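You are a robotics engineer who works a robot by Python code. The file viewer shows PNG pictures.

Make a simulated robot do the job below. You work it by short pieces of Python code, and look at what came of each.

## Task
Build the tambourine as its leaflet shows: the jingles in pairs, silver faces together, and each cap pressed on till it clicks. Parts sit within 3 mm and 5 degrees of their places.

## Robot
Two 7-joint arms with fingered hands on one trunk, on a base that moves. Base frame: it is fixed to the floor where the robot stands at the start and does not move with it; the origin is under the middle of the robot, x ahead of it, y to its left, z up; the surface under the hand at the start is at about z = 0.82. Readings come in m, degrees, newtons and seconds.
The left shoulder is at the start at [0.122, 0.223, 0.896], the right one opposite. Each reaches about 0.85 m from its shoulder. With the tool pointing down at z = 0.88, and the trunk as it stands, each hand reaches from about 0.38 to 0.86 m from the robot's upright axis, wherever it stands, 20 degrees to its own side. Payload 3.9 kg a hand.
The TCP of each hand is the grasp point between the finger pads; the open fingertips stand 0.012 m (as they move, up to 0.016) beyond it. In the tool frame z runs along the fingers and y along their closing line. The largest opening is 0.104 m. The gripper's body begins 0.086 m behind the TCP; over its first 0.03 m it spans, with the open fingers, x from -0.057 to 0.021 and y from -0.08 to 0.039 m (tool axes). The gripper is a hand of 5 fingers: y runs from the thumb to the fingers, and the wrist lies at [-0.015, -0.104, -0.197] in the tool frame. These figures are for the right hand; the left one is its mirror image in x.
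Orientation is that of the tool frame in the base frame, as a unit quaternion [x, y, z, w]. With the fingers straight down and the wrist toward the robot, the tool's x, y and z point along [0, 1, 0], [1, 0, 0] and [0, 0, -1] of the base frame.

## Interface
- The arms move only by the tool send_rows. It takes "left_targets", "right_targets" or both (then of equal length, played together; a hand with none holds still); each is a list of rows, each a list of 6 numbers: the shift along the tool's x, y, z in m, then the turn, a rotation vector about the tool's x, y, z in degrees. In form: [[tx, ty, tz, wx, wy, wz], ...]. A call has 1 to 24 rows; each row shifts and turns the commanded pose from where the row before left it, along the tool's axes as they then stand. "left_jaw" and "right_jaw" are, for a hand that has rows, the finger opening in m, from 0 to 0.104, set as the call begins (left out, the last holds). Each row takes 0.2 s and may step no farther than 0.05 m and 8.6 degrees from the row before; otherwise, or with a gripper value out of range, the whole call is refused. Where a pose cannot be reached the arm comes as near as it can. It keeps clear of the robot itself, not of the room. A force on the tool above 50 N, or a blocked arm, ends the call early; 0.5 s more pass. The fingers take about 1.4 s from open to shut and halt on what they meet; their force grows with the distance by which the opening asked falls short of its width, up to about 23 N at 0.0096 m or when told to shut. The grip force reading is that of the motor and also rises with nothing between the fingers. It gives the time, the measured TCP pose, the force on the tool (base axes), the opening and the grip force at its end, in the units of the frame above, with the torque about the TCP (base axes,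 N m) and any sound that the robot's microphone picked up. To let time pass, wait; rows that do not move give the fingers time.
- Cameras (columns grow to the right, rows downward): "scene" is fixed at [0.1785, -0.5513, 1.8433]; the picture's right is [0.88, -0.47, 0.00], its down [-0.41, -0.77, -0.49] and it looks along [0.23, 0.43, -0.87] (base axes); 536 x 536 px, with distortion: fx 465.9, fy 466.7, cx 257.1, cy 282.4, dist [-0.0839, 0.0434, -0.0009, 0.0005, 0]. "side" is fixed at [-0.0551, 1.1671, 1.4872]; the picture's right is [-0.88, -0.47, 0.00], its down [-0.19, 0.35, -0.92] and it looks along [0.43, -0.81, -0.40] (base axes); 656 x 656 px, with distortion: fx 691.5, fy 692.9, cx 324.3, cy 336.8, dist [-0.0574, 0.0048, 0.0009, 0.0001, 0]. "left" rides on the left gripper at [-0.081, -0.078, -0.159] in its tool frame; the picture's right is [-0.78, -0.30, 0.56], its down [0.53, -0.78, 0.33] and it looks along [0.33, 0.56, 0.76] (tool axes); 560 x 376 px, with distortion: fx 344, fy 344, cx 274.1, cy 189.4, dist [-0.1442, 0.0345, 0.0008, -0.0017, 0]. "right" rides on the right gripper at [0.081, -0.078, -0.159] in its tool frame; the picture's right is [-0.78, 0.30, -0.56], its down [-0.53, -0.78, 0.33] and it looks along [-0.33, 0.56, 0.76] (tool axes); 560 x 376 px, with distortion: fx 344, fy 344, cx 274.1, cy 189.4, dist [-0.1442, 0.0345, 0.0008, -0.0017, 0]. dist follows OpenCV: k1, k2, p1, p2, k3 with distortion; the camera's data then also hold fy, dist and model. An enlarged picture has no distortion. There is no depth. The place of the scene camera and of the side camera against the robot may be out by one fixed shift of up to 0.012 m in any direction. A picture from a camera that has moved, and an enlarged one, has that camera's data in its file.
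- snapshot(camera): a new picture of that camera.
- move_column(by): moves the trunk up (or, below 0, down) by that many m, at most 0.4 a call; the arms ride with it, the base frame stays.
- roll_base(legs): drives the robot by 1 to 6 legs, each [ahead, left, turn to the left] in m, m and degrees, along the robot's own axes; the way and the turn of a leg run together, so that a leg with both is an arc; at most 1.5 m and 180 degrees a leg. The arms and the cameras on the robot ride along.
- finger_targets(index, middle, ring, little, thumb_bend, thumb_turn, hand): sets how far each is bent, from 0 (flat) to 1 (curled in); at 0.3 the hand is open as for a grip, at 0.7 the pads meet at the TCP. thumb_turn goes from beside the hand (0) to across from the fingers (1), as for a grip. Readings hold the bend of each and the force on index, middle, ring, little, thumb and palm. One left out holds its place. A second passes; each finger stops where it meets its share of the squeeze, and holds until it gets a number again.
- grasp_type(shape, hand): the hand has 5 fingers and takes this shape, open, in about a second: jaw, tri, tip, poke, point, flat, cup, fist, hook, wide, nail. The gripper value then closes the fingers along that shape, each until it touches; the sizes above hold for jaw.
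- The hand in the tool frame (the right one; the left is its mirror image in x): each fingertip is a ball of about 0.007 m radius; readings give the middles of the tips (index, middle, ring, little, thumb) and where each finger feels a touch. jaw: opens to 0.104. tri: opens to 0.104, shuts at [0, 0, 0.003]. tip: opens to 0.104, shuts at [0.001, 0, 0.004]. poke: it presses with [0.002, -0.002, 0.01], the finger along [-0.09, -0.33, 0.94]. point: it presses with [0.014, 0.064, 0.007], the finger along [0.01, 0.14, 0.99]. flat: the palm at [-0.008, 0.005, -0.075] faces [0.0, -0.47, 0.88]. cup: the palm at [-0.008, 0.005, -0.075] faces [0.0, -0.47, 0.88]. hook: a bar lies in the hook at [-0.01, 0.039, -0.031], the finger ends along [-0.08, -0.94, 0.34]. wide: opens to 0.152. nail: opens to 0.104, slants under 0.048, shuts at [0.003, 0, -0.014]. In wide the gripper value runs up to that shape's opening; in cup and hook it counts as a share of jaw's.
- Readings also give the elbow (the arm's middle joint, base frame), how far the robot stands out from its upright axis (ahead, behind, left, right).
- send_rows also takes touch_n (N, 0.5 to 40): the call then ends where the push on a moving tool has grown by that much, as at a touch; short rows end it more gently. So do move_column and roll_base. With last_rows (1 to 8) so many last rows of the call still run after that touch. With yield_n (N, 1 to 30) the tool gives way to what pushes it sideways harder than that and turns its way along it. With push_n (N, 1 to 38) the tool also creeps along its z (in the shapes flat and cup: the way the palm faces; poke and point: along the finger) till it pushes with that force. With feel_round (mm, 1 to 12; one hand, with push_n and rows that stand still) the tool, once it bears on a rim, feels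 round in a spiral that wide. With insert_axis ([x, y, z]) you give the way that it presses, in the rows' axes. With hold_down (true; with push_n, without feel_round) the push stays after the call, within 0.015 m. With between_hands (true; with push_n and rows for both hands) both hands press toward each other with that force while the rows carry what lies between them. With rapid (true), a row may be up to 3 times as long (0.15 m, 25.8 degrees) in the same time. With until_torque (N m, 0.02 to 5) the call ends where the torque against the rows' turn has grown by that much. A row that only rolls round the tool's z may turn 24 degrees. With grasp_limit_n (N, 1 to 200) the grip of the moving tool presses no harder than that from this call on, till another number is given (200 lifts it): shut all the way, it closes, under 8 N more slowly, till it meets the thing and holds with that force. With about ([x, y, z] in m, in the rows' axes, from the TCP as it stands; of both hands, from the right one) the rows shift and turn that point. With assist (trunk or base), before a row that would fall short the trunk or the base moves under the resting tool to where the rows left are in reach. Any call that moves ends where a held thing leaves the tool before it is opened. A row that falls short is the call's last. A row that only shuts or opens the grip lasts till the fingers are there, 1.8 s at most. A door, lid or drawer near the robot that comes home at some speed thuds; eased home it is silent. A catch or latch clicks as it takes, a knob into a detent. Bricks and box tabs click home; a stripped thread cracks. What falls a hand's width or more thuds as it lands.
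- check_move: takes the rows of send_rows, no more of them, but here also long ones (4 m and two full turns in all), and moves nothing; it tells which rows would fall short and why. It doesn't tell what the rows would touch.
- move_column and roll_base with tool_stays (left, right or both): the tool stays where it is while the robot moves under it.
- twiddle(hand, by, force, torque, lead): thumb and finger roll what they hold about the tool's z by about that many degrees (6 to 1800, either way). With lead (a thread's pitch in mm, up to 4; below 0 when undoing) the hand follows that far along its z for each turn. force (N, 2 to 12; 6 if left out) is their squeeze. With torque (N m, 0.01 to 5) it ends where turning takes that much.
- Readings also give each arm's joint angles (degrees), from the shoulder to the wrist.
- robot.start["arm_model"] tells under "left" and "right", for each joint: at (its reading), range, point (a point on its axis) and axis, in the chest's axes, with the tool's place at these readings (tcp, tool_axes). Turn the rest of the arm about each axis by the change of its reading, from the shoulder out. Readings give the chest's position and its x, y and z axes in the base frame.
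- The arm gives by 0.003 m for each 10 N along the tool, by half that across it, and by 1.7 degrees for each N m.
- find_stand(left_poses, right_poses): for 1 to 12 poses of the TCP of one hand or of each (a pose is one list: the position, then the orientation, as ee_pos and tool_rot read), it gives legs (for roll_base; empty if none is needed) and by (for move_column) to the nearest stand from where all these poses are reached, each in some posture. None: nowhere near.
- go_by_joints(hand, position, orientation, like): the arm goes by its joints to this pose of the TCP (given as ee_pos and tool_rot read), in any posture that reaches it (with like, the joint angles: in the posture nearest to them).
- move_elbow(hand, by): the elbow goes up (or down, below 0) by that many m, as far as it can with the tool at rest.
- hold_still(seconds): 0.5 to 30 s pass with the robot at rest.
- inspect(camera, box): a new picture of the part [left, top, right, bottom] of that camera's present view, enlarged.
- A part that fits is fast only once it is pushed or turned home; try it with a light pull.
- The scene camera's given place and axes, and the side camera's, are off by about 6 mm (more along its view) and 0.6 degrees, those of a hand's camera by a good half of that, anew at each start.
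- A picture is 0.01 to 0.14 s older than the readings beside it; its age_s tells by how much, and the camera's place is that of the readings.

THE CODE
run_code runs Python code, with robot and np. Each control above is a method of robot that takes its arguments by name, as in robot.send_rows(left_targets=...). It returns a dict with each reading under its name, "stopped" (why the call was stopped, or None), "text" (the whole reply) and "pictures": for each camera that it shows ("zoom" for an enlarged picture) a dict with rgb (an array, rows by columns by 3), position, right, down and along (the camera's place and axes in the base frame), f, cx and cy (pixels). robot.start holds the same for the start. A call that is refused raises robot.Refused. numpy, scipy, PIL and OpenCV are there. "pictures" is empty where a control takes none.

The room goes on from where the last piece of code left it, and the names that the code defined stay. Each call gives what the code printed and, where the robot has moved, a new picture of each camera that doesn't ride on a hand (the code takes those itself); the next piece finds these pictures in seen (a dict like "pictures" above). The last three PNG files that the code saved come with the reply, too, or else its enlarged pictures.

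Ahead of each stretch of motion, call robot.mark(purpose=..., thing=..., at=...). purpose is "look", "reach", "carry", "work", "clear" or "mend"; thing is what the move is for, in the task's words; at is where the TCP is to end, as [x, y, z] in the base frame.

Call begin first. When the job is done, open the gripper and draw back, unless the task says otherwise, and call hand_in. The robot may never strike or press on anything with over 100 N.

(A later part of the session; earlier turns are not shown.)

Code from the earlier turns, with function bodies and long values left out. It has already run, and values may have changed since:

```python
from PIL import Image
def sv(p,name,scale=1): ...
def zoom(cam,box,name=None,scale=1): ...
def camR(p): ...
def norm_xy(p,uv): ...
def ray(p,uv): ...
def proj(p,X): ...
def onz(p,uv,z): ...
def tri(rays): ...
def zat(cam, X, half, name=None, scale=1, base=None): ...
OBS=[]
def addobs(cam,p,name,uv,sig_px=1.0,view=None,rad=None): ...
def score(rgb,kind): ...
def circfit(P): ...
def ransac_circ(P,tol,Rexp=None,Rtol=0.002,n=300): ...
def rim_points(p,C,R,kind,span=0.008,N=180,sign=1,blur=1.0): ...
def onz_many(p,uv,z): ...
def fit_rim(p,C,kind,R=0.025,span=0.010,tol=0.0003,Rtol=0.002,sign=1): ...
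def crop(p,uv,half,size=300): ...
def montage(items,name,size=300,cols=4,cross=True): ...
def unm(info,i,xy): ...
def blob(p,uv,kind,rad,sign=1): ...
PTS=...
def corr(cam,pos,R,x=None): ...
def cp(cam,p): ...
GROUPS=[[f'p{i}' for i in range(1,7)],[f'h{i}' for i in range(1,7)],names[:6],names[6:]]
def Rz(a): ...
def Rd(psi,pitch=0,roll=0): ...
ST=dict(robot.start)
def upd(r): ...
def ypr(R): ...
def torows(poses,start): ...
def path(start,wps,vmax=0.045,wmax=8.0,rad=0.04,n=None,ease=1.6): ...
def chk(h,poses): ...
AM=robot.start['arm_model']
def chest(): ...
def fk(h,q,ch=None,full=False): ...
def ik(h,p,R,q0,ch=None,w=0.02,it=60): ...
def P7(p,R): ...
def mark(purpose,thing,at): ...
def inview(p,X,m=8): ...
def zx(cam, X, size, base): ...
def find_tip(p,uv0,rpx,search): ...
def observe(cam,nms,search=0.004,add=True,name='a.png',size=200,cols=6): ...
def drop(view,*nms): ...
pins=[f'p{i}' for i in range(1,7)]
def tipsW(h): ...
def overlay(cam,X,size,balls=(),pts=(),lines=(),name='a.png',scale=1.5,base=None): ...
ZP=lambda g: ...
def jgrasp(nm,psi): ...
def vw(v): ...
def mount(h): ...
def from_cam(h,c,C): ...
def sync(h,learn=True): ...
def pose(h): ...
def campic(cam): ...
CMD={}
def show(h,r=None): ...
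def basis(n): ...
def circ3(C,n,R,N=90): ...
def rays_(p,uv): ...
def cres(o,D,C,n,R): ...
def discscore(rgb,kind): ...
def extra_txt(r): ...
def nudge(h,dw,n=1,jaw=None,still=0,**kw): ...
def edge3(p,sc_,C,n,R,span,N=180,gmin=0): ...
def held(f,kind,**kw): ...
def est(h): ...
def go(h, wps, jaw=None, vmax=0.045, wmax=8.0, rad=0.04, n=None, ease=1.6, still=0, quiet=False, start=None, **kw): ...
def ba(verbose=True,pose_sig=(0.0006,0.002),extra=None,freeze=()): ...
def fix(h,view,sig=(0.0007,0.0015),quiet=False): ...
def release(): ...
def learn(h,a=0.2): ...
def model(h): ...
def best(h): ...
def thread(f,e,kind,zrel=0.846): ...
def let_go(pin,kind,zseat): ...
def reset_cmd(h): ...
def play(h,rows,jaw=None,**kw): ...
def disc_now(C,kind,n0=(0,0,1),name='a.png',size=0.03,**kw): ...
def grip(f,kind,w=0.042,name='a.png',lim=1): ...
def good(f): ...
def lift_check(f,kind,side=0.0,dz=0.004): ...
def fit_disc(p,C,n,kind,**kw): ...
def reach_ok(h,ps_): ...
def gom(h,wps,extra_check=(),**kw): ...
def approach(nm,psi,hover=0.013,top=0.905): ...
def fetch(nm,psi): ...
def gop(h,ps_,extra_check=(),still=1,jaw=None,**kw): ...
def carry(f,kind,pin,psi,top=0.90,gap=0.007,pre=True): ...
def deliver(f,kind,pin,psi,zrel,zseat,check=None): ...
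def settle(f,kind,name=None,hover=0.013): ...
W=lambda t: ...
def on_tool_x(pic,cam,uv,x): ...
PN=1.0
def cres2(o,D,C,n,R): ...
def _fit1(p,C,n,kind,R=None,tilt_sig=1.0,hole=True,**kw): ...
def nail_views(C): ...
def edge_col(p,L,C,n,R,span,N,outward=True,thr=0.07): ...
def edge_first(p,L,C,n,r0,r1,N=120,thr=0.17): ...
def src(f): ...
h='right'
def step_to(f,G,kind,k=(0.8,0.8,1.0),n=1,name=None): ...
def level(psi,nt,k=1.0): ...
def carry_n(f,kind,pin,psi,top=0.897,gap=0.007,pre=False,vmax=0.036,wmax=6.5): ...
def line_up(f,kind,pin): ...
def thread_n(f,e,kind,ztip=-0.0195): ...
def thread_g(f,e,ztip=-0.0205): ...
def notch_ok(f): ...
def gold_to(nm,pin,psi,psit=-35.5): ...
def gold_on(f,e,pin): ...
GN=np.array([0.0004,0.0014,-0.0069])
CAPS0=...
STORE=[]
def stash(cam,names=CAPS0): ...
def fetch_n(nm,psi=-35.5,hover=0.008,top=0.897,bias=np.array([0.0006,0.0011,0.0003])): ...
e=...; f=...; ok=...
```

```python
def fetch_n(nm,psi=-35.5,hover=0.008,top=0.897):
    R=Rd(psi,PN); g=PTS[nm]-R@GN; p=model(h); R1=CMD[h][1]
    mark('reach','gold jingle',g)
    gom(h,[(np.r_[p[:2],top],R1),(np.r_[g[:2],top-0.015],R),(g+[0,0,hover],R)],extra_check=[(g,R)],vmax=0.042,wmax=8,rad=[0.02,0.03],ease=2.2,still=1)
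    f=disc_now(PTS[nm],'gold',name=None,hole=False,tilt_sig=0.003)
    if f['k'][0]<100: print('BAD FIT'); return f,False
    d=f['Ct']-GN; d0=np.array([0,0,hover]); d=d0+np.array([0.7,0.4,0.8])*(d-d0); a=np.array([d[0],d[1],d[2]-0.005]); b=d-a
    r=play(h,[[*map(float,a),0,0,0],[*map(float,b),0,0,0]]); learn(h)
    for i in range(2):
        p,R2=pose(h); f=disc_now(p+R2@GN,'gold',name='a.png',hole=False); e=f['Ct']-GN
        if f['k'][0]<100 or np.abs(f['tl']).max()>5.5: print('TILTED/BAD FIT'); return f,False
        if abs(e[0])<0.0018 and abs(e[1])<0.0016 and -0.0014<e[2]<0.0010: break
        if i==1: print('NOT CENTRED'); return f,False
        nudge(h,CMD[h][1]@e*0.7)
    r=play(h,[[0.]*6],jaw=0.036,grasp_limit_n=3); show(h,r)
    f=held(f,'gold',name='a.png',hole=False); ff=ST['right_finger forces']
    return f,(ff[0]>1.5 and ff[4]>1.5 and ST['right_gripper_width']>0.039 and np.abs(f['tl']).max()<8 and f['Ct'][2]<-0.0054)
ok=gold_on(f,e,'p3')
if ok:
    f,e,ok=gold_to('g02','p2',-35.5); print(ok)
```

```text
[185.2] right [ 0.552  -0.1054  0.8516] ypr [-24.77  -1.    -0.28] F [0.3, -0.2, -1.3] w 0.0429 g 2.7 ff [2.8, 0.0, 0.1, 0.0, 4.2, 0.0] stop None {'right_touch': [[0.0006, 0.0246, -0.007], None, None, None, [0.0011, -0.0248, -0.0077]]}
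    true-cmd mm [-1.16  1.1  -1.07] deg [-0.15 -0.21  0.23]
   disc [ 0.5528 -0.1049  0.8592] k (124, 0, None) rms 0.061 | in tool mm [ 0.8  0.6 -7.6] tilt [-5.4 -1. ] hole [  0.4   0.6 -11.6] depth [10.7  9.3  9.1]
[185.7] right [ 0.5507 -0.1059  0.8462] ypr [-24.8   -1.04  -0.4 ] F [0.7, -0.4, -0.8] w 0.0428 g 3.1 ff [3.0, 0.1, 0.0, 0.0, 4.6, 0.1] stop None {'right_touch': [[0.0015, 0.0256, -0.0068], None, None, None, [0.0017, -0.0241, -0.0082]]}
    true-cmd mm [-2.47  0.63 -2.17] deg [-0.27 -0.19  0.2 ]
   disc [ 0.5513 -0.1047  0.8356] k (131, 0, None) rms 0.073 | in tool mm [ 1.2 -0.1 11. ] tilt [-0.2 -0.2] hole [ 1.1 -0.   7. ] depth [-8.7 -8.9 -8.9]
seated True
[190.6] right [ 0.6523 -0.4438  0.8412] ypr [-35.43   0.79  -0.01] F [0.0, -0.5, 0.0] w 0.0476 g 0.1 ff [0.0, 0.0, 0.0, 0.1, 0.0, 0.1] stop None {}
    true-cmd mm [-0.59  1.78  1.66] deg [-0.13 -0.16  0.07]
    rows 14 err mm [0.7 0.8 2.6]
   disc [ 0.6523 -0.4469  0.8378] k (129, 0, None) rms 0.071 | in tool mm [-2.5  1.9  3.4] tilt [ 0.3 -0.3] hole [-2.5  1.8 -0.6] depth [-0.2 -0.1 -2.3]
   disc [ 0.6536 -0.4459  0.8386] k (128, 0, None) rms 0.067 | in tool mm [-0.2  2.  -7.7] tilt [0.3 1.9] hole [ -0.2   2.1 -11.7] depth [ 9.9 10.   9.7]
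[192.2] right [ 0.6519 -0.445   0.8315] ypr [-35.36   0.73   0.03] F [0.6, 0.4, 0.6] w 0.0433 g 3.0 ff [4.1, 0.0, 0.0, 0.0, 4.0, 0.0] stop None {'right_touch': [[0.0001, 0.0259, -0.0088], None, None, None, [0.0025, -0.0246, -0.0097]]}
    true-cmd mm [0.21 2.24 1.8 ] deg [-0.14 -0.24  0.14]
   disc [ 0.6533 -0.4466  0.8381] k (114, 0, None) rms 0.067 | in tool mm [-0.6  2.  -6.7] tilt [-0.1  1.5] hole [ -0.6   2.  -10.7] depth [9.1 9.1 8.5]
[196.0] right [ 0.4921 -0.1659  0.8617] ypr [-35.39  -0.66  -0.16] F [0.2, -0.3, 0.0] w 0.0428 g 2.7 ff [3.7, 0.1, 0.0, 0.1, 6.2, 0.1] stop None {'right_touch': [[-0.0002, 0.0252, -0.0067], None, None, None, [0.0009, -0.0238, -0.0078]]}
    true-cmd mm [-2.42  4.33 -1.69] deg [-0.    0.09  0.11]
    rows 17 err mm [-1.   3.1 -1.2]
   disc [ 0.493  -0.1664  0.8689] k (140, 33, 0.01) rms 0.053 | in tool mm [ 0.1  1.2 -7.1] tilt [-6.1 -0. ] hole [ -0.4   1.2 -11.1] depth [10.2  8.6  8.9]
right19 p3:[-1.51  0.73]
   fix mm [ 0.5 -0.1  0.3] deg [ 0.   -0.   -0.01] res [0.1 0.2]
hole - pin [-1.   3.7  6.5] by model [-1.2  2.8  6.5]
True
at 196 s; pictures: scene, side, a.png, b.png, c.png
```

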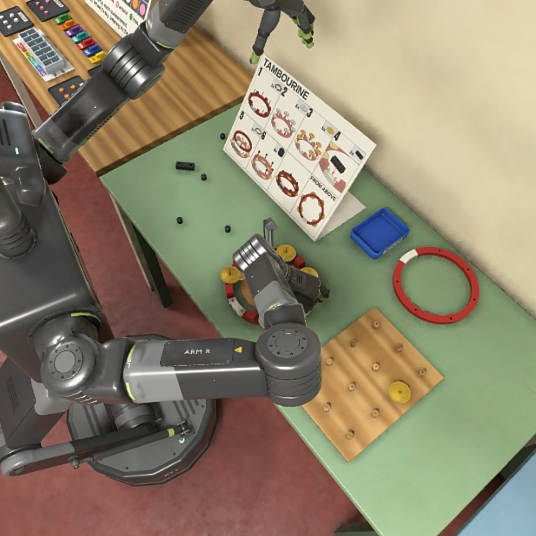

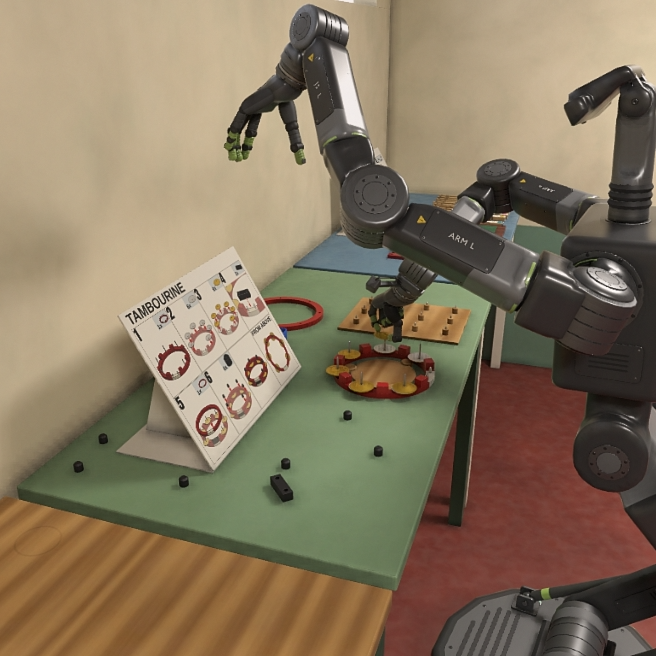

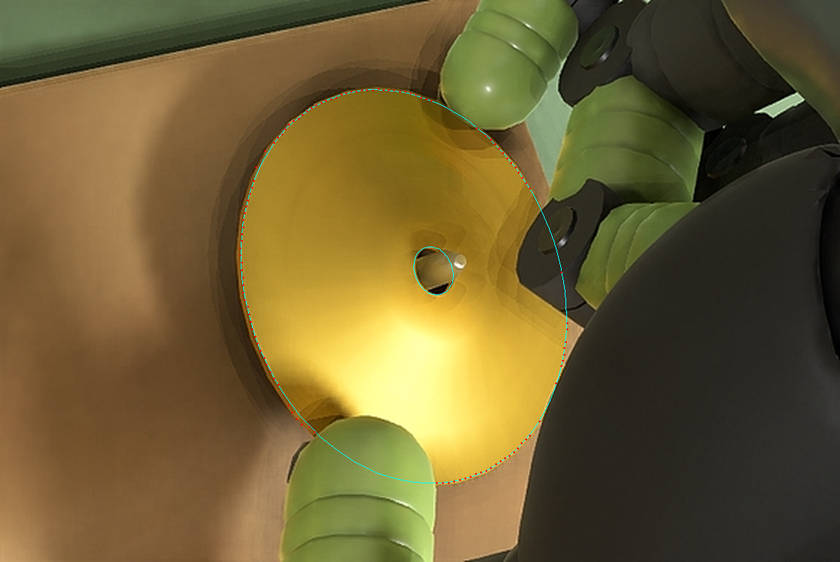

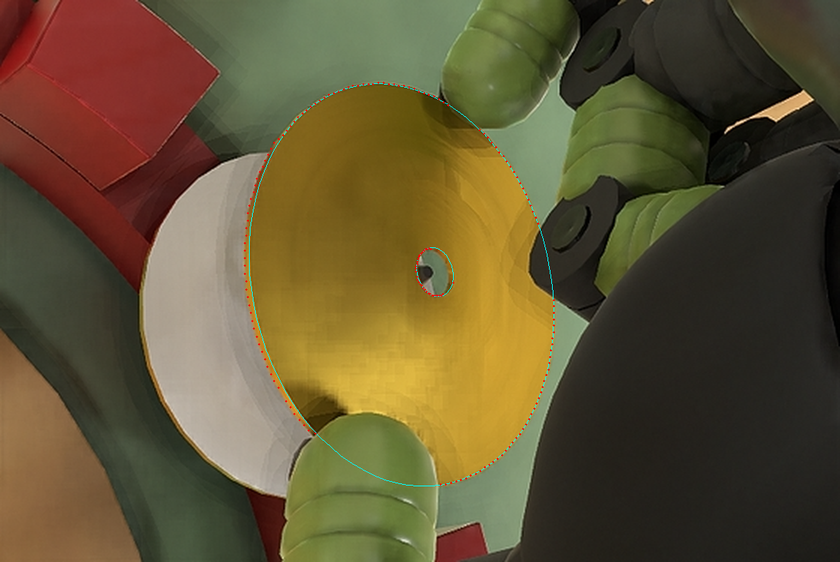

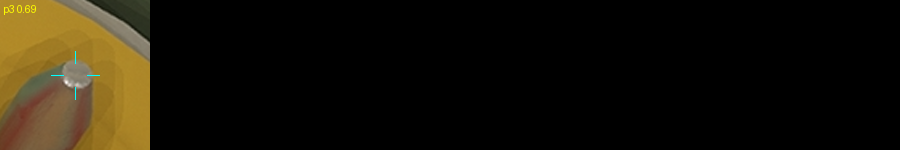

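```python
r=nudge(h,[0.0009,-0.003,-0.001]); learn(h)
f,e,ok=line_up(f,'gold','p2')
if ok and np.linalg.norm(e[:2])<0.002:
    ok=gold_on(f,e,'p2')
    if ok:
        f,e,ok=gold_to('g12','p1',-20); print(ok)
```

```text
disc [ 0.4953 -0.1711  0.8675] k (138, 35, 0.01) rms 0.053 | in tool mm [ 0.1  1.1 -7.1] tilt [-6.1 -0. ] hole [ -0.3   1.2 -11.1] depth [10.2  8.6  9. ]
right20 p3:[-0.53 -0.02]
   fix mm [0.9 0.4 0.2] deg [ 0. -0. -0.] res [0.1 0.2]
hole - pin [ 0.5 -0.5  4.7] by model [-0.2 -1.1  5. ]
[198.5] right [ 0.4946 -0.1708  0.8522] ypr [-35.35  -0.65  -0.15] F [-1.0, -0.7, -0.4] w 0.0428 g 2.7 ff [3.8, 0.0, 0.1, 0.0, 6.3, 0.0] stop None {'right_touch': [[0.0004, 0.0254, -0.0072], None, None, None, [0.0005, -0.0242, -0.0075]]}
    true-cmd mm [-0.55  1.72 -1.44] deg [0.02 0.08 0.15]
   disc [ 0.4955 -0.1713  0.8593] k (133, 0, None) rms 0.056 | in tool mm [ 0.1  1.1 -7.1] tilt [-6.2 -0. ] hole [ -0.4   1.2 -11.1] depth [10.2  8.6  8.9]
[198.9] right [ 0.4941 -0.1712  0.8492] ypr [-35.37  -0.59  -0.33] F [0.0, 0.8, -0.3] w 0.0428 g 2.9 ff [3.7, 0.1, 0.1, 0.0, 6.3, 0.0] stop None {'right_touch': [[-0.0002, 0.0258, -0.0075], None, None, None, [0.0016, -0.0239, -0.0073]]}
    true-cmd mm [-1.03  1.32 -0.07] deg [-0.09  0.24  0.13]
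   disc [ 0.4943 -0.1718  0.8363] k (128, 0, None) rms 0.067 | in tool mm [-0.5  0.2 13.4] tilt [ 0.6 -0.6] hole [-0.5  0.2  9.4] depth [-10.8 -10.7 -11.7]
seated True
[203.9] right [ 0.5773 -0.4587  0.8393] ypr [-35.29   0.64  -0.35] F [0.7, -0.7, 0.0] w 0.0473 g 0.0 ff [0.0, 0.0, 0.0, 0.0, 0.1, 0.1] stop None {}
    true-cmd mm [-1.61  0.18  0.12] deg [-0.49 -0.09  0.21]
    rows 13 err mm [-0.7 -1.7  1.2]
   disc [ 0.5785 -0.4601  0.8365] k (110, 0, None) rms 0.089 | in tool mm [-0.5  1.8  2.8] tilt [0.7 0.8] hole [-0.4  1.8 -1.2] depth [-0.2 -0.1 -1.2]
   disc [ 0.5804 -0.4592  0.8357] k (139, 0, None) rms 0.064 | in tool mm [ 0.2  2.1 -5.6] tilt [1.2 1.9] hole [ 0.3  2.2 -9.6] depth [7.7 8.1 7.5]
   disc [ 0.5803 -0.4598  0.8365] k (113, 0, None) rms 0.063 | in tool mm [-0.4  2.2 -7.1] tilt [0.8 2.6] hole [ -0.4   2.3 -11.1] depth [9.  9.2 9.4]
[205.9] right [ 0.5781 -0.4584  0.8306] ypr [-35.24   0.81   0.11] F [-0.4, 0.0, 1.4] w 0.0429 g 3.2 ff [3.8, 0.0, 0.0, 0.1, 4.3, 0.1] stop None {'right_touch': [[-0.0007, 0.0246, -0.0076], None, None, None, [0.0021, -0.0242, -0.0083]]}
    true-cmd mm [-0.73  1.33  1.64] deg [-0.02 -0.22  0.25]
   disc [ 0.5793 -0.4597  0.8376] k (110, 0, None) rms 0.064 | in tool mm [-0.3  1.7 -7.1] tilt [1.5 1.9] hole [ -0.2   1.7 -11.1] depth [9.1 9.5 9. ]
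[210.5] right [ 0.4088 -0.1659  0.8614] ypr [-19.94  -1.04   1.35] F [-0.3, -0.6, -0.7] w 0.0427 g 2.4 ff [2.3, 0.0, 0.0, 0.0, 5.1, 0.0] stop None {'right_touch': [[-0.0004, 0.0252, -0.0087], None, None, None, [0.002, -0.024, -0.0085]]}
    true-cmd mm [ 0.82  0.21 -1.77] deg [-0.22  0.15  0.05]
    rows 18 err mm [ 1.3 -1.6 -1. ]
   disc [ 0.4099 -0.166   0.8685] k (105, 36, 0.0) rms 0.071 | in tool mm [ 0.5  1.2 -7.1] tilt [-7.7 -0.1] hole [  0.    1.3 -11. ] depth [9.9 8.4 9. ]
right21 p2:[-0.27  0.7 ] p3:[-0.66  0.49]
   fix mm [ 0.3  0.3 -0.2] deg [ 0.  0. -0.] res [0.2 0.1 0.1 0. ]
hole - pin [ 1.2 -0.8  5.8] by model [ 0.5 -0.6  6.3]
True
at 211 s; pictures: scene, side, a.png, b.png, c.png
```

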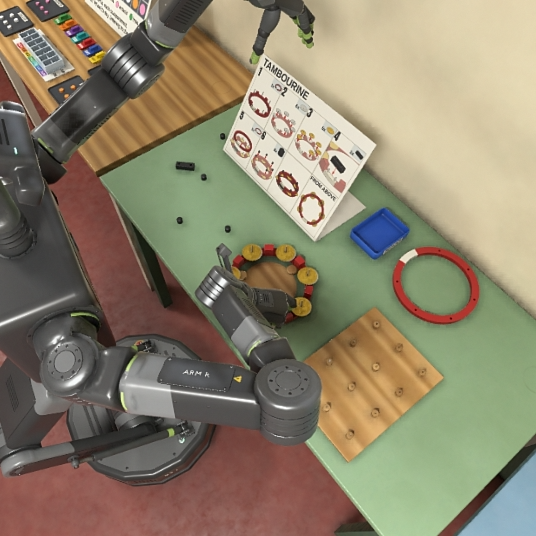

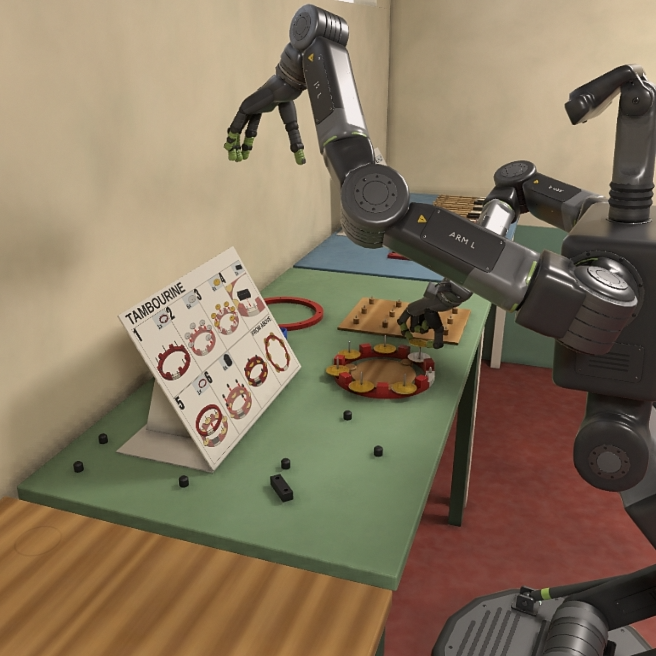

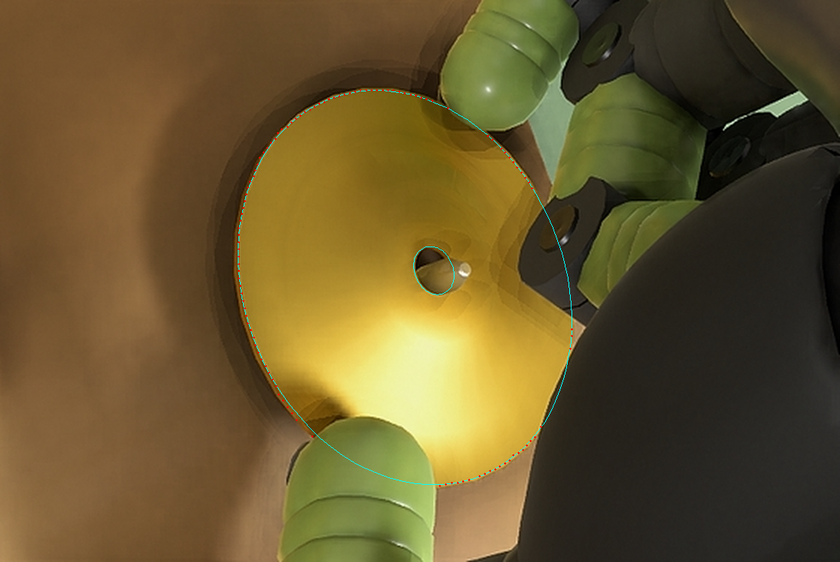

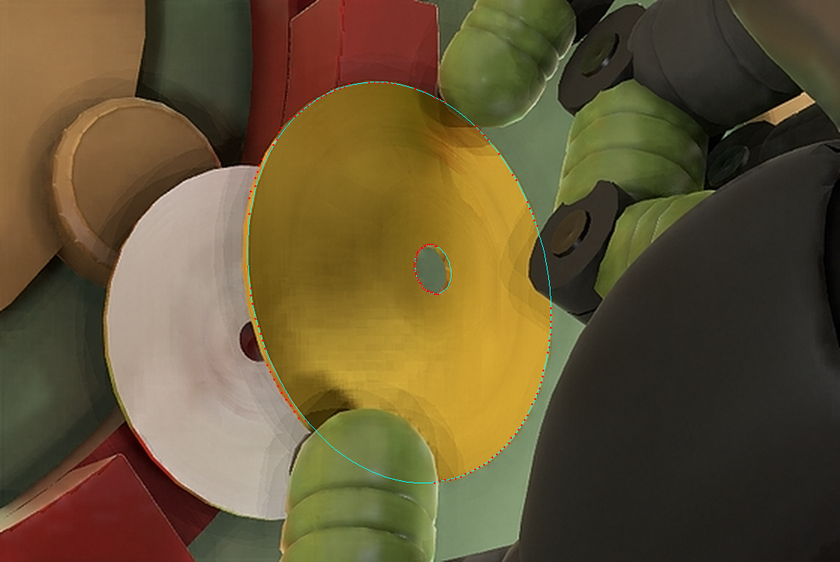

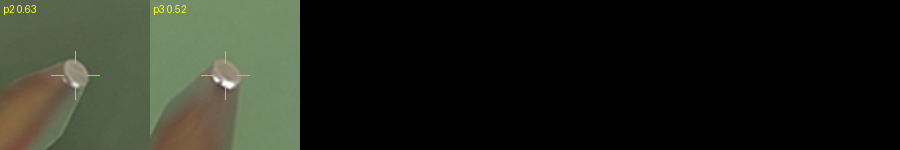

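```python
ok=gold_on(f,e,'p1')
b=robot.snapshot(camera='right')['pictures']['right']; Image.fromarray(b['rgb']).resize((1120,752),Image.LANCZOS).save('a.png')
print(PTS.get('d1'),PTS.get('d2'))
D1=np.array([0.363,-0.111,0.844]); D2=np.array([0.357,-0.076,0.844])
pzD,im=overlay('right',(D1+D2)/2-[0,0,0.005],0.035,pts=[D1,D2],name='c.png')
```

```text
[211.6] right [ 0.4073 -0.1643  0.8529] ypr [-19.98  -1.03   1.37] F [-0.4, -0.7, -0.1] w 0.0427 g 3.0 ff [2.6, 0.1, 0.0, 0.0, 5.1, 0.1] stop None {'right_touch': [[-0.0003, 0.0253, -0.009], None, None, None, [0.0028, -0.0238, -0.0077]]}
    true-cmd mm [ 0.36  1.08 -0.29] deg [-0.19  0.15  0.  ]
   disc [ 0.4084 -0.1645  0.8599] k (102, 0, None) rms 0.075 | in tool mm [ 0.4  1.3 -6.9] tilt [-7.8 -0. ] hole [ -0.1   1.3 -10.9] depth [9.7 8.2 8.9]
[212.3] right [ 0.4061 -0.1654  0.8472] ypr [-19.9   -0.96   1.3 ] F [-0.2, 0.1, -2.0] w 0.0427 g 3.1 ff [2.6, 0.0, 0.0, 0.1, 5.2, 0.0] stop None {'right_touch': [[-0.0009, 0.0248, -0.0087], None, None, None, [0.0017, -0.0245, -0.0085]]}
    true-cmd mm [-0.85 -0.08 -1.52] deg [-0.24  0.24  0.09]
   disc [ 0.4065 -0.1669  0.8354] k (126, 0, None) rms 0.061 | in tool mm [-1.6  0.8 11.5] tilt [-0.4  0.2] hole [-1.5  0.9  7.5] depth [-9.6 -9.3 -9.4]
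seated True
[ 0.3626 -0.1113  0.8441] [ 0.3565 -0.0758  0.8441]
at 213 s; pictures: scene, side, b.png, a.png, c.png
```

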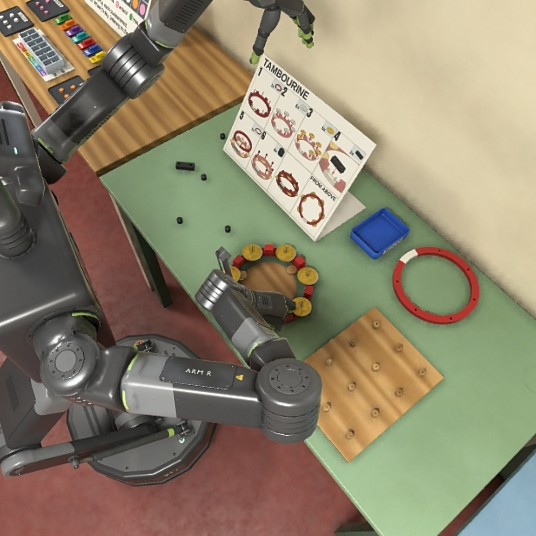

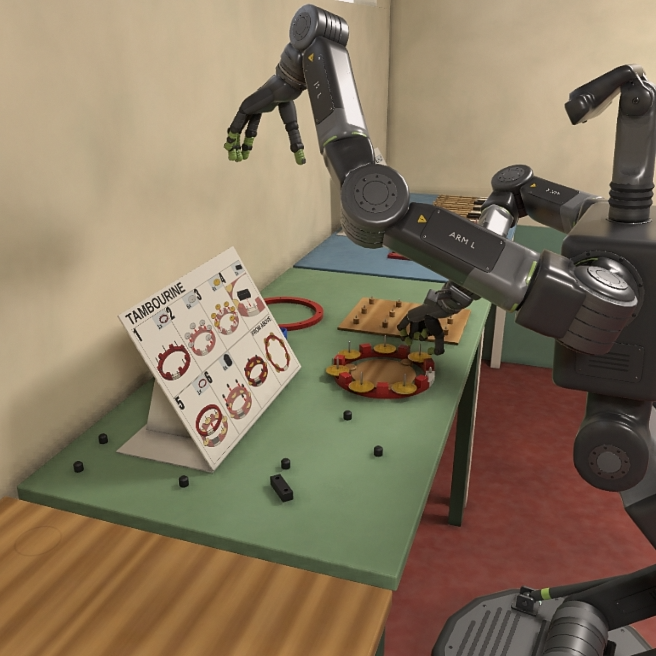

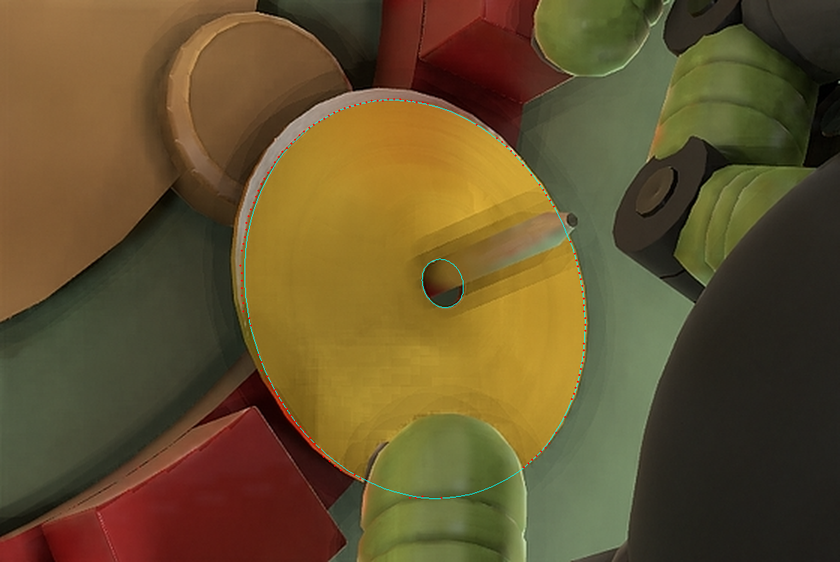

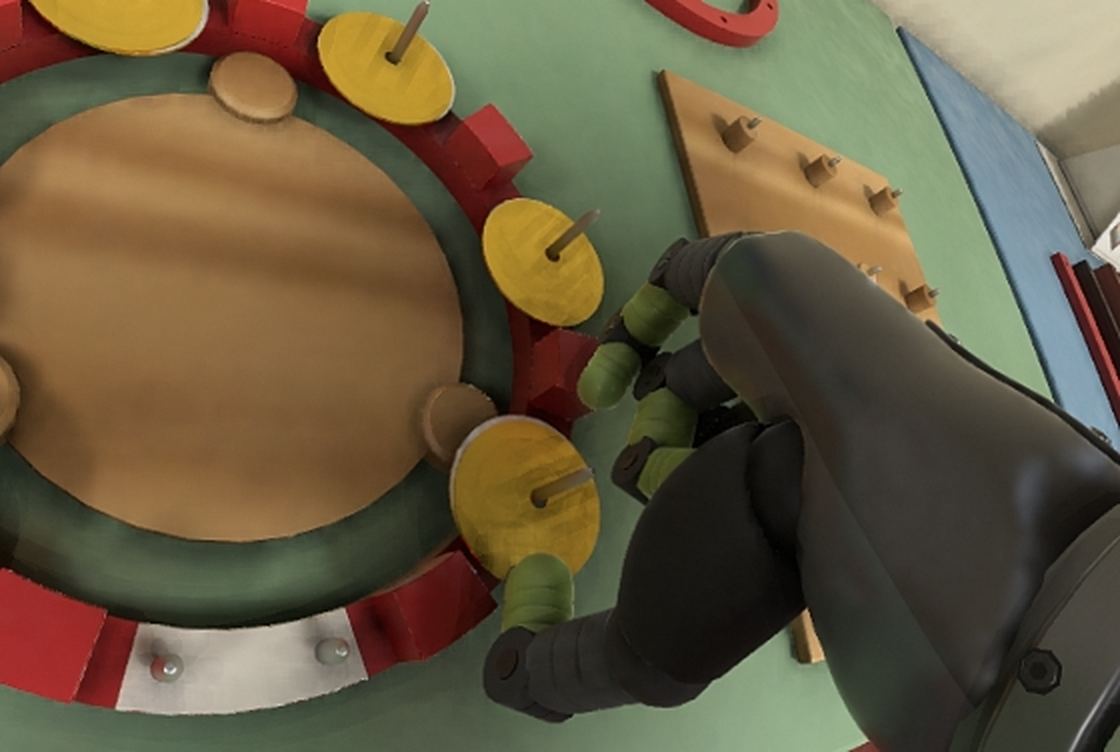

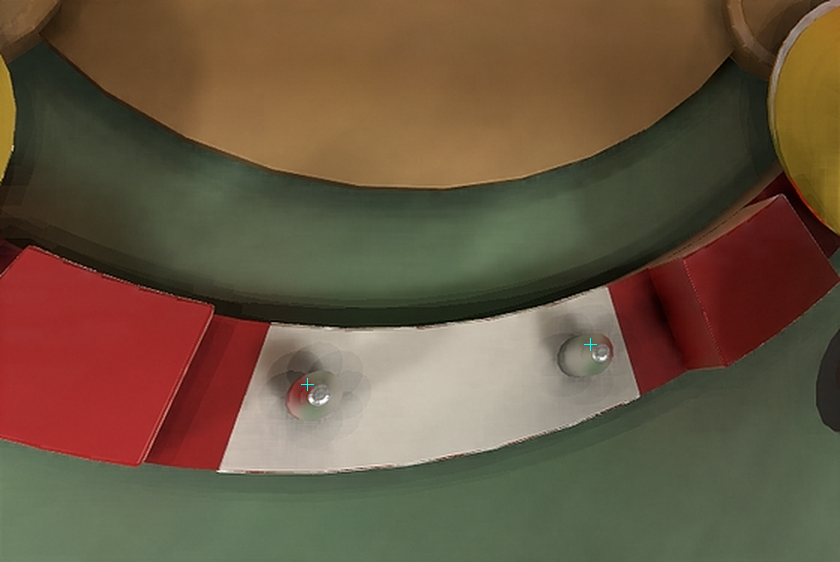

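```python
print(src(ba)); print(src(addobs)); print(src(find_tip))
print([ (o['view'],o['name']) for o in OBS if o['name'][0]=='d'])
v,o=observe('right',['p1','p2','p3','d1','d2'],search=0.003,name='a.png')
```

```text
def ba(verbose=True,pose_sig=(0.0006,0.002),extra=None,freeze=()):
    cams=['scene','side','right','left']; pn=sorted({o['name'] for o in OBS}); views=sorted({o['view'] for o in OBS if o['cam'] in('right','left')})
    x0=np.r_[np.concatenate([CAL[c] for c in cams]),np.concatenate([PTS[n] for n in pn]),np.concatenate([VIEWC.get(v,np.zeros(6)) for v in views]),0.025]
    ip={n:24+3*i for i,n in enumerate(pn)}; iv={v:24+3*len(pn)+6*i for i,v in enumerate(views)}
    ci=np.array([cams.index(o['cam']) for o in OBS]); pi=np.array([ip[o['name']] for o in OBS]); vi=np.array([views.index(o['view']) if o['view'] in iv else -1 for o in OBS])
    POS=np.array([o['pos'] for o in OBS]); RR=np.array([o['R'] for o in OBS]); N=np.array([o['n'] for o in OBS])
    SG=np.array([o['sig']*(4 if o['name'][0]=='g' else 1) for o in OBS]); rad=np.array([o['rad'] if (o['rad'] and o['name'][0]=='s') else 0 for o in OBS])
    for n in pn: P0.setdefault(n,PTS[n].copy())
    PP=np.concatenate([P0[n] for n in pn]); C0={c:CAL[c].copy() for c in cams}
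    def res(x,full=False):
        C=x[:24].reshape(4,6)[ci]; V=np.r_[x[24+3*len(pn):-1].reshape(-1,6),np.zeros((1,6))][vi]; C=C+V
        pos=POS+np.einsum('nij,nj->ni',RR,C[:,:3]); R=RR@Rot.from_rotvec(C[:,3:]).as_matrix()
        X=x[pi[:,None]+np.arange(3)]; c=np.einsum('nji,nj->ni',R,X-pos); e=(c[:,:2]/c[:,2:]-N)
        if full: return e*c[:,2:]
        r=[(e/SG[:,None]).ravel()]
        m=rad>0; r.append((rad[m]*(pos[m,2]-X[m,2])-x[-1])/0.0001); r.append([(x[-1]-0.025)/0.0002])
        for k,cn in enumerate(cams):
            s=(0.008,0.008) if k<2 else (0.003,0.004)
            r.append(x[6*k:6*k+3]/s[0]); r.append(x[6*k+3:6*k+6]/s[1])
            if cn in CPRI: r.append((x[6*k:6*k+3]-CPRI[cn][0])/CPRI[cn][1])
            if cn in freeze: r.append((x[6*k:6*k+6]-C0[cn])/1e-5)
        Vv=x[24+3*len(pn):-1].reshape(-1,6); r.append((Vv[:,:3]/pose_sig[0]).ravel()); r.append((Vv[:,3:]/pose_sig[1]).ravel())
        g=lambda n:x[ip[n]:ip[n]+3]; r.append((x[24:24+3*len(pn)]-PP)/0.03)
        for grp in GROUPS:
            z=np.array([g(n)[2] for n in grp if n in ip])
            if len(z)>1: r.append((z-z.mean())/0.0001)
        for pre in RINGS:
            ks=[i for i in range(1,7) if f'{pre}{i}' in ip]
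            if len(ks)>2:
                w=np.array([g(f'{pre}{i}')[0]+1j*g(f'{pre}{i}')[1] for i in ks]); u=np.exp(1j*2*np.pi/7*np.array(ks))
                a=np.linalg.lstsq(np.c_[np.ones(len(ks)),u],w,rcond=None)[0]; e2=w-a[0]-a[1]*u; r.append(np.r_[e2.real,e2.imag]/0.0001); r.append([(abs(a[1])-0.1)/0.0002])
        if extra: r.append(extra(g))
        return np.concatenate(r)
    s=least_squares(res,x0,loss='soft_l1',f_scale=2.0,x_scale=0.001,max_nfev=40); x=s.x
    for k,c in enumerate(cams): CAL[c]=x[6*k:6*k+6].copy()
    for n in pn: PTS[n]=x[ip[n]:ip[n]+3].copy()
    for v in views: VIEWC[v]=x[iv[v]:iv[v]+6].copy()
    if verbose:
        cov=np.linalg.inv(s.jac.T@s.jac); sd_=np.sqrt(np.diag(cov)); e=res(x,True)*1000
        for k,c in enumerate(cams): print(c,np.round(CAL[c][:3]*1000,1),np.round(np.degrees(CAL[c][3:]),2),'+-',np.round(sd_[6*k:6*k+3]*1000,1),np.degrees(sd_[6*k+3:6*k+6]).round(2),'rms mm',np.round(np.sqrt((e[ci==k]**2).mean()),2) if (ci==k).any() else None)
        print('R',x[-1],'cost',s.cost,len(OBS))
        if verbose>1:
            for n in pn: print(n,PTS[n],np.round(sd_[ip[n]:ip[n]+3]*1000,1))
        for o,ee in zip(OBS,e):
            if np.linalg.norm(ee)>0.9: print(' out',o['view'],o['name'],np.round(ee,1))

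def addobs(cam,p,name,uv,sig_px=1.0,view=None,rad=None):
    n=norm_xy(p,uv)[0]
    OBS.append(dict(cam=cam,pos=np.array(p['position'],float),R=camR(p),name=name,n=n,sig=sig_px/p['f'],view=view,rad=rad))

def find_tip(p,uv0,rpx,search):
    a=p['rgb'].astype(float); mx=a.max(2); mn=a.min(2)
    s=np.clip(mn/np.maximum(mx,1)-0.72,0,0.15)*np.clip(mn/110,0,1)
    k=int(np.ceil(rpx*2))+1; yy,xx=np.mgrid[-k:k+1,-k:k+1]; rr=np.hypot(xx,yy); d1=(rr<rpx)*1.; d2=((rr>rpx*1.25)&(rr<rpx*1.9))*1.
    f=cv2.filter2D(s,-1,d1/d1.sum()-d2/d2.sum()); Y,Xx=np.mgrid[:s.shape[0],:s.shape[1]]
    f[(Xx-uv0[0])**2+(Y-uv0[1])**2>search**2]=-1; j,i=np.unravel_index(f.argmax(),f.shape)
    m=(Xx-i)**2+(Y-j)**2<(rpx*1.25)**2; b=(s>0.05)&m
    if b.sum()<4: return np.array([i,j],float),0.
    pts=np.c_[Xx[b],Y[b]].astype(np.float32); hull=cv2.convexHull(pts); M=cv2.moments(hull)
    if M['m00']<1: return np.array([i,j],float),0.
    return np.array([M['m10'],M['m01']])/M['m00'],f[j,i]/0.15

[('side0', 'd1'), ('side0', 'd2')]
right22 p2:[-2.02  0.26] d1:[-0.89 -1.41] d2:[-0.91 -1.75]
at 213 s; pictures: a.png
```

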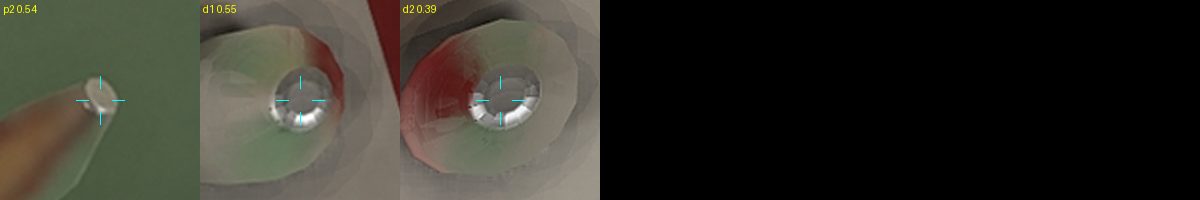

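```python
base=campic('right'); items=[]
for nm in ('p1','p3','d1','d2'):
    X=PTS[nm]; p=zx('right',X,0.008,base); pc=cp('right',p); k=p['f']/((X-pc['position'])@camR(pc)[:,2]); items.append((nm,p,proj(pc,X)[0],0.004*k))
inf=montage(items,'a.png',300,4)
sd=campic('side'); items=[]
for nm in ('d1','d2','p1','p6'):
    X=PTS[nm]; p=zx('side',X,0.008,sd); pc=cp('side',p); k=p['f']/((X-pc['position'])@camR(pc)[:,2]); items.append((nm,p,proj(pc,X)[0],0.012*k))
inf2=montage(items,'b.png',300,4)
sc=campic('scene'); items=[]
for cam,bs in (('side',sd),('scene',sc)):
  for nm,xy in CAPS0.items():
    X=np.r_[xy,0.828]
    p=zx(cam,X,0.03,bs); pc=cp(cam,p); k=p['f']/((X-pc['position'])@camR(pc)[:,2]); items.append((cam+nm,p,proj(pc,X)[0],(0.04 if nm=='blk' else 0.022)*k))
inf3=montage(items,'c.png',220,7)
```

```text
at 213 s; pictures: a.png, b.png, c.png
```

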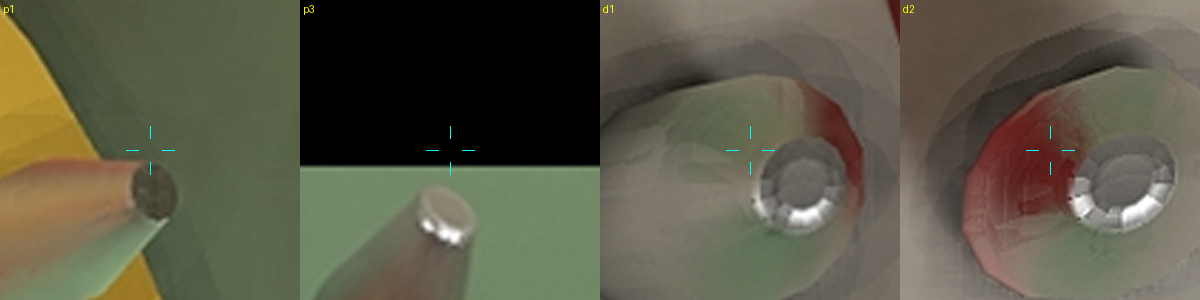

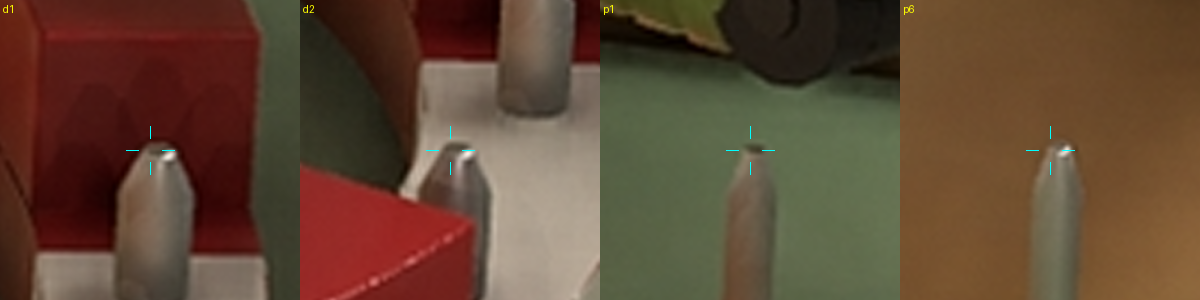

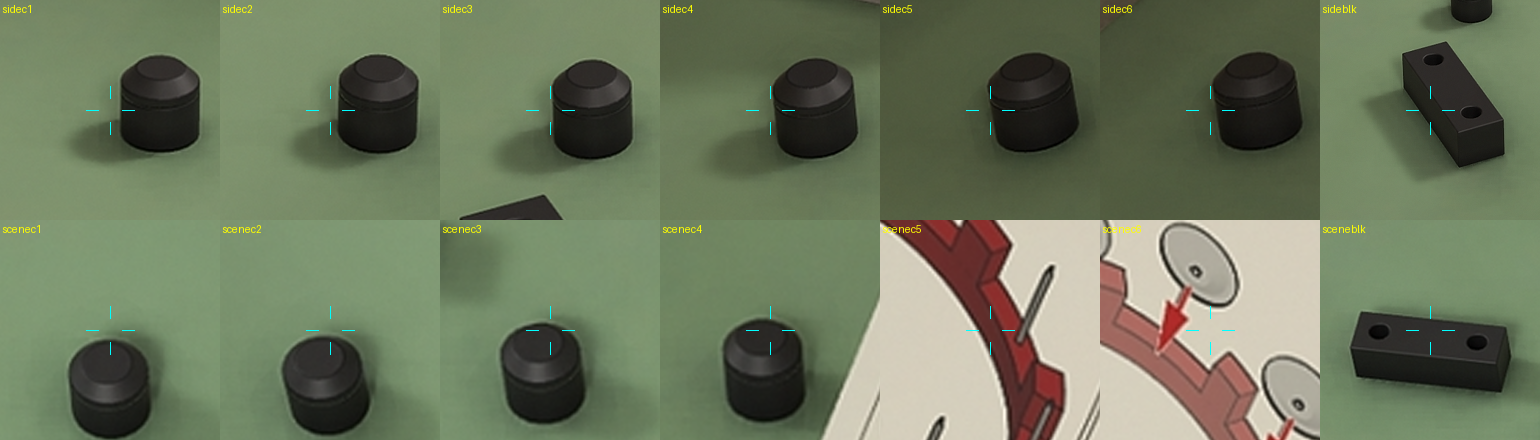

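```python
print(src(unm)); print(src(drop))
def um(inf,i,xy):
    lab,p,uv,s,cx_,cy_=inf[i]; return p,uv+(np.array(xy,float)-[cx_,cy_])/s if False else None
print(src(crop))
```

```text
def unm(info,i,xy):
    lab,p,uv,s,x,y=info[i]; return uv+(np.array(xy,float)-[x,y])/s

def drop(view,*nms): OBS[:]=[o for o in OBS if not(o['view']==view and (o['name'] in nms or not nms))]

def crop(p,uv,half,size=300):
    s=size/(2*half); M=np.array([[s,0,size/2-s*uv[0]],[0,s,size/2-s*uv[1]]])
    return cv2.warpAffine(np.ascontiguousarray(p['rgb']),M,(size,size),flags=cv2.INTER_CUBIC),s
at 213 s; pictures: none, as the robot has not moved
```

```python
drop('right22','d1','d2'); drop('side0','d1','d2')
for i,(nm,xy) in enumerate((('p1',(155,191)),('p3',(447,212)),('d1',(804,184)),('d2',(1123,183)))):
    addobs('right',inf[i][1],nm,unm(inf,i,xy),1.5,view='right22')
for i,(nm,xy) in enumerate((('d1',(157,150)),('d2',(457,150)),('p1',(753,149)),('p6',(1057,149)))):
    addobs('side',inf2[i][1],nm,unm(inf2,i,xy),0.7,view='side_b')
print(GROUPS)
ba()
for n in pins+['d1','d2']: print(n,PTS[n].round(4))
print('dowel spacing',np.linalg.norm(PTS['d1']-PTS['d2']))
w=np.array([PTS[n][0]+1j*PTS[n][1] for n in pins]); u=np.exp(1j*2*np.pi/7*np.arange(1,7)); a=np.linalg.lstsq(np.c_[np.ones(6),u],w,rcond=None)[0]
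print('centre',a[0],'R',abs(a[1]),'white ang',np.degrees(np.angle(a[1])))
for n in('d1','d2'):
    z=(PTS[n][0]+1j*PTS[n][1]-a[0])/(a[1]/abs(a[1])); print(n,z)
sidexy={'c1':(160,68),'c2':(379,68),'c3':(592,73),'c4':(815,73),'c5':(1034,67),'c6':(1255,66)}
scxy={'c1':(107,357),'c2':(321,354),'c3':(539,342),'c4':(763,337)}
nms=list(CAPS0)
def rr(cam,inf,i,xy): return ray(cp(cam,inf[i][1]),unm(inf,i,xy))
for k in scxy:
    i=nms.index(k); print(k,tri([rr('side',inf3,i,sidexy[k]),rr('scene',inf3,7+i,scxy[k])]))
print('blk',tri([rr('side',inf3,6,(1433.5,60)),rr('scene',inf3,13,(1477,342.5))]),tri([rr('side',inf3,6,(1471,112.5)),rr('scene',inf3,13,(1379,331))]))
```

```text
[['p1', 'p2', 'p3', 'p4', 'p5', 'p6'], ['h1', 'h2', 'h3', 'h4', 'h5', 'h6'], ['g00', 'g01', 'g02', 'g10', 'g11', 'g12'], ['s00', 's01', 's02', 's10', 's11', 's12'], ['d1', 'd2']]
scene [ -7.8  10.1 -11.6] [-0.15  0.03 -0.26] +- [2.  2.1 1.3] [0.1  0.1  0.08] rms mm 0.09
side [12.5 -1.9  0.4] [ 0.07 -0.17  0.02] +- [2.5 1.3 2.2] [0.04 0.09 0.09] rms mm 0.32
right [-2.2  4.   0.6] [ 0.    0.09 -0.09] +- [0.5 0.6 0.6] [0.08 0.07 0.08] rms mm 0.07
left [-0.  0.  0.] [-0. -0. -0.] +- [3. 3. 3.] [0.23 0.23 0.23] rms mm None
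R 0.02491642503833655 cost 36.83756632342417 111
 out side0 g00 [ 0.3 -0.9]
 out side0 g01 [ 0.6 -0.8]
p1 [ 0.4085 -0.1663  0.8676]
p2 [ 0.4952 -0.1712  0.8675]
p3 [ 0.5532 -0.1065  0.8675]
p4 [ 0.5387 -0.021   0.8675]
p5 [0.4628 0.021  0.8676]
p6 [ 0.3825 -0.0121  0.8676]
d1 [ 0.3634 -0.1132  0.8436]
d2 [ 0.3572 -0.0777  0.8436]
dowel spacing 0.03595655813878492
centre (0.4570545080165593-0.07876543519012859j) R 0.10001104797043175 white ang -170.41631755918618
d1 (0.09811631164728199+0.01832951563243669j)
d2 (0.0982592763726557-0.01762675798905688j)
c1 (array([0.442 , 0.1253, 0.8343]), [np.float64(0.0003278118698539408), np.float64(0.00032781186985390105)])
c2 (array([0.3391, 0.2116, 0.8343]), [np.float64(0.00038572162448151956), np.float64(0.0003857216244814641)])
c3 (array([0.4613, 0.3209, 0.8343]), [np.float64(8.154536182541415e-05), np.float64(8.154536182507318e-05)])
c4 (array([0.5812, 0.4434, 0.8343]), [np.float64(0.000484616237062683), np.float64(0.0004846162370626072)])
blk (array([0.4453, 0.3737, 0.8344]), [np.float64(8.066861603010157e-05), np.float64(8.066861602993874e-05)]) (array([0.4162, 0.395 , 0.8346]), [np.float64(8.999343103654587e-05), np.float64(8.999343103675871e-05)])
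at 213 s; pictures: none, as the robot has not moved
```

```python
CAP={}
for k in sidexy:
    i=nms.index(k)
    CAP[k]=tri([rr('side',inf3,i,sidexy[k]),rr('scene',inf3,7+i,scxy[k])])[0] if k in scxy else onz(cp('side',inf3[i][1]),unm(inf3,i,sidexy[k]),0.8343)
    PTS[k]=CAP[k].copy()
print(CAP)
B1=tri([rr('side',inf3,6,(1433.5,60)),rr('scene',inf3,13,(1477,342.5))])[0]; B2=tri([rr('side',inf3,6,(1471,112.5)),rr('scene',inf3,13,(1379,331))])[0]
print(B1,B2)
for hh in('left','right'): print(hh,np.array(AM[hh]['range']).T, ST[hh+'_joint angles'])
sync('left'); reset_cmd('left'); print(CMD['left'][0],ypr(CMD['left'][1]))
BC=(B1+B2)/2; psiB=np.degrees(np.arctan2(*(B2-B1)[[1,0]]))-90; DC=(PTS['d1']+PTS['d2'])/2; psiD=np.degrees(np.arctan2(*(PTS['d2']-PTS['d1'])[[1,0]]))-90
print(BC,psiB,DC,psiD)
def cm(hh,wps):
    ps_=[]; R=CMD[hh][1]
    for p,Q in wps: R=R if Q is None else Q; ps_.append((np.array(p,float),R))
    return robot.check_move(**{hh+'_targets':torows(ps_,(model(hh),CMD[hh][1]))})['text']
print(cm('left',[(np.r_[BC[:2],0.9],Rd(psiB)),(np.r_[BC[:2],0.833],None),(np.r_[BC[:2],0.9],None),(np.r_[DC[:2],0.9],Rd(psiD)),(np.r_[DC[:2],0.845],None)]))
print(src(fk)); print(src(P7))
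```

```text
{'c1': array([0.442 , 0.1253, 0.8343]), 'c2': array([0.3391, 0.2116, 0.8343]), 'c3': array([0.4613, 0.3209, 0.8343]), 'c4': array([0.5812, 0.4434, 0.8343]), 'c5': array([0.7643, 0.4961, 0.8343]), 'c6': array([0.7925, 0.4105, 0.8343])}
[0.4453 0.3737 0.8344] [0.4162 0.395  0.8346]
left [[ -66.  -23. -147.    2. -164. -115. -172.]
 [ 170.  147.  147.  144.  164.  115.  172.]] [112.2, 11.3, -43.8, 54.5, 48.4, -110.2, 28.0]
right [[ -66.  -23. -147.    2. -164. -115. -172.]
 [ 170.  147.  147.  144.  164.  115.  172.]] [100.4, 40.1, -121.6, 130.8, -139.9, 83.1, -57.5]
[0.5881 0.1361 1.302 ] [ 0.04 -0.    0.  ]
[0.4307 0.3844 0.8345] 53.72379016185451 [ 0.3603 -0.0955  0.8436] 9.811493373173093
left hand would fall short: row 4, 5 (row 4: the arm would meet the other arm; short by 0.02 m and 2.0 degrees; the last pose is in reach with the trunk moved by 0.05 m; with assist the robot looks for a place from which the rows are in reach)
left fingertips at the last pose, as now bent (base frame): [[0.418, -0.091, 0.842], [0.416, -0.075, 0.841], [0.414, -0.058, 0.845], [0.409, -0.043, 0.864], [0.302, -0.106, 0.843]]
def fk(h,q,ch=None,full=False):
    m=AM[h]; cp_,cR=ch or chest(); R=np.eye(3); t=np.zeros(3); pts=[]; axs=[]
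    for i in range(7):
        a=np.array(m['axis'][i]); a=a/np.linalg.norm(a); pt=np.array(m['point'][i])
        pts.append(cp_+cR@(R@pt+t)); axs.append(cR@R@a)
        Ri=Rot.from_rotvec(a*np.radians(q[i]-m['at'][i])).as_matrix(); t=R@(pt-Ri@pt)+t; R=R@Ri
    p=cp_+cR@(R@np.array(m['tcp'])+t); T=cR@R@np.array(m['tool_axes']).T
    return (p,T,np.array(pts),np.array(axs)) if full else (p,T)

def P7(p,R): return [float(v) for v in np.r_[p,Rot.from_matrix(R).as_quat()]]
at 213 s; pictures: scene, side
```

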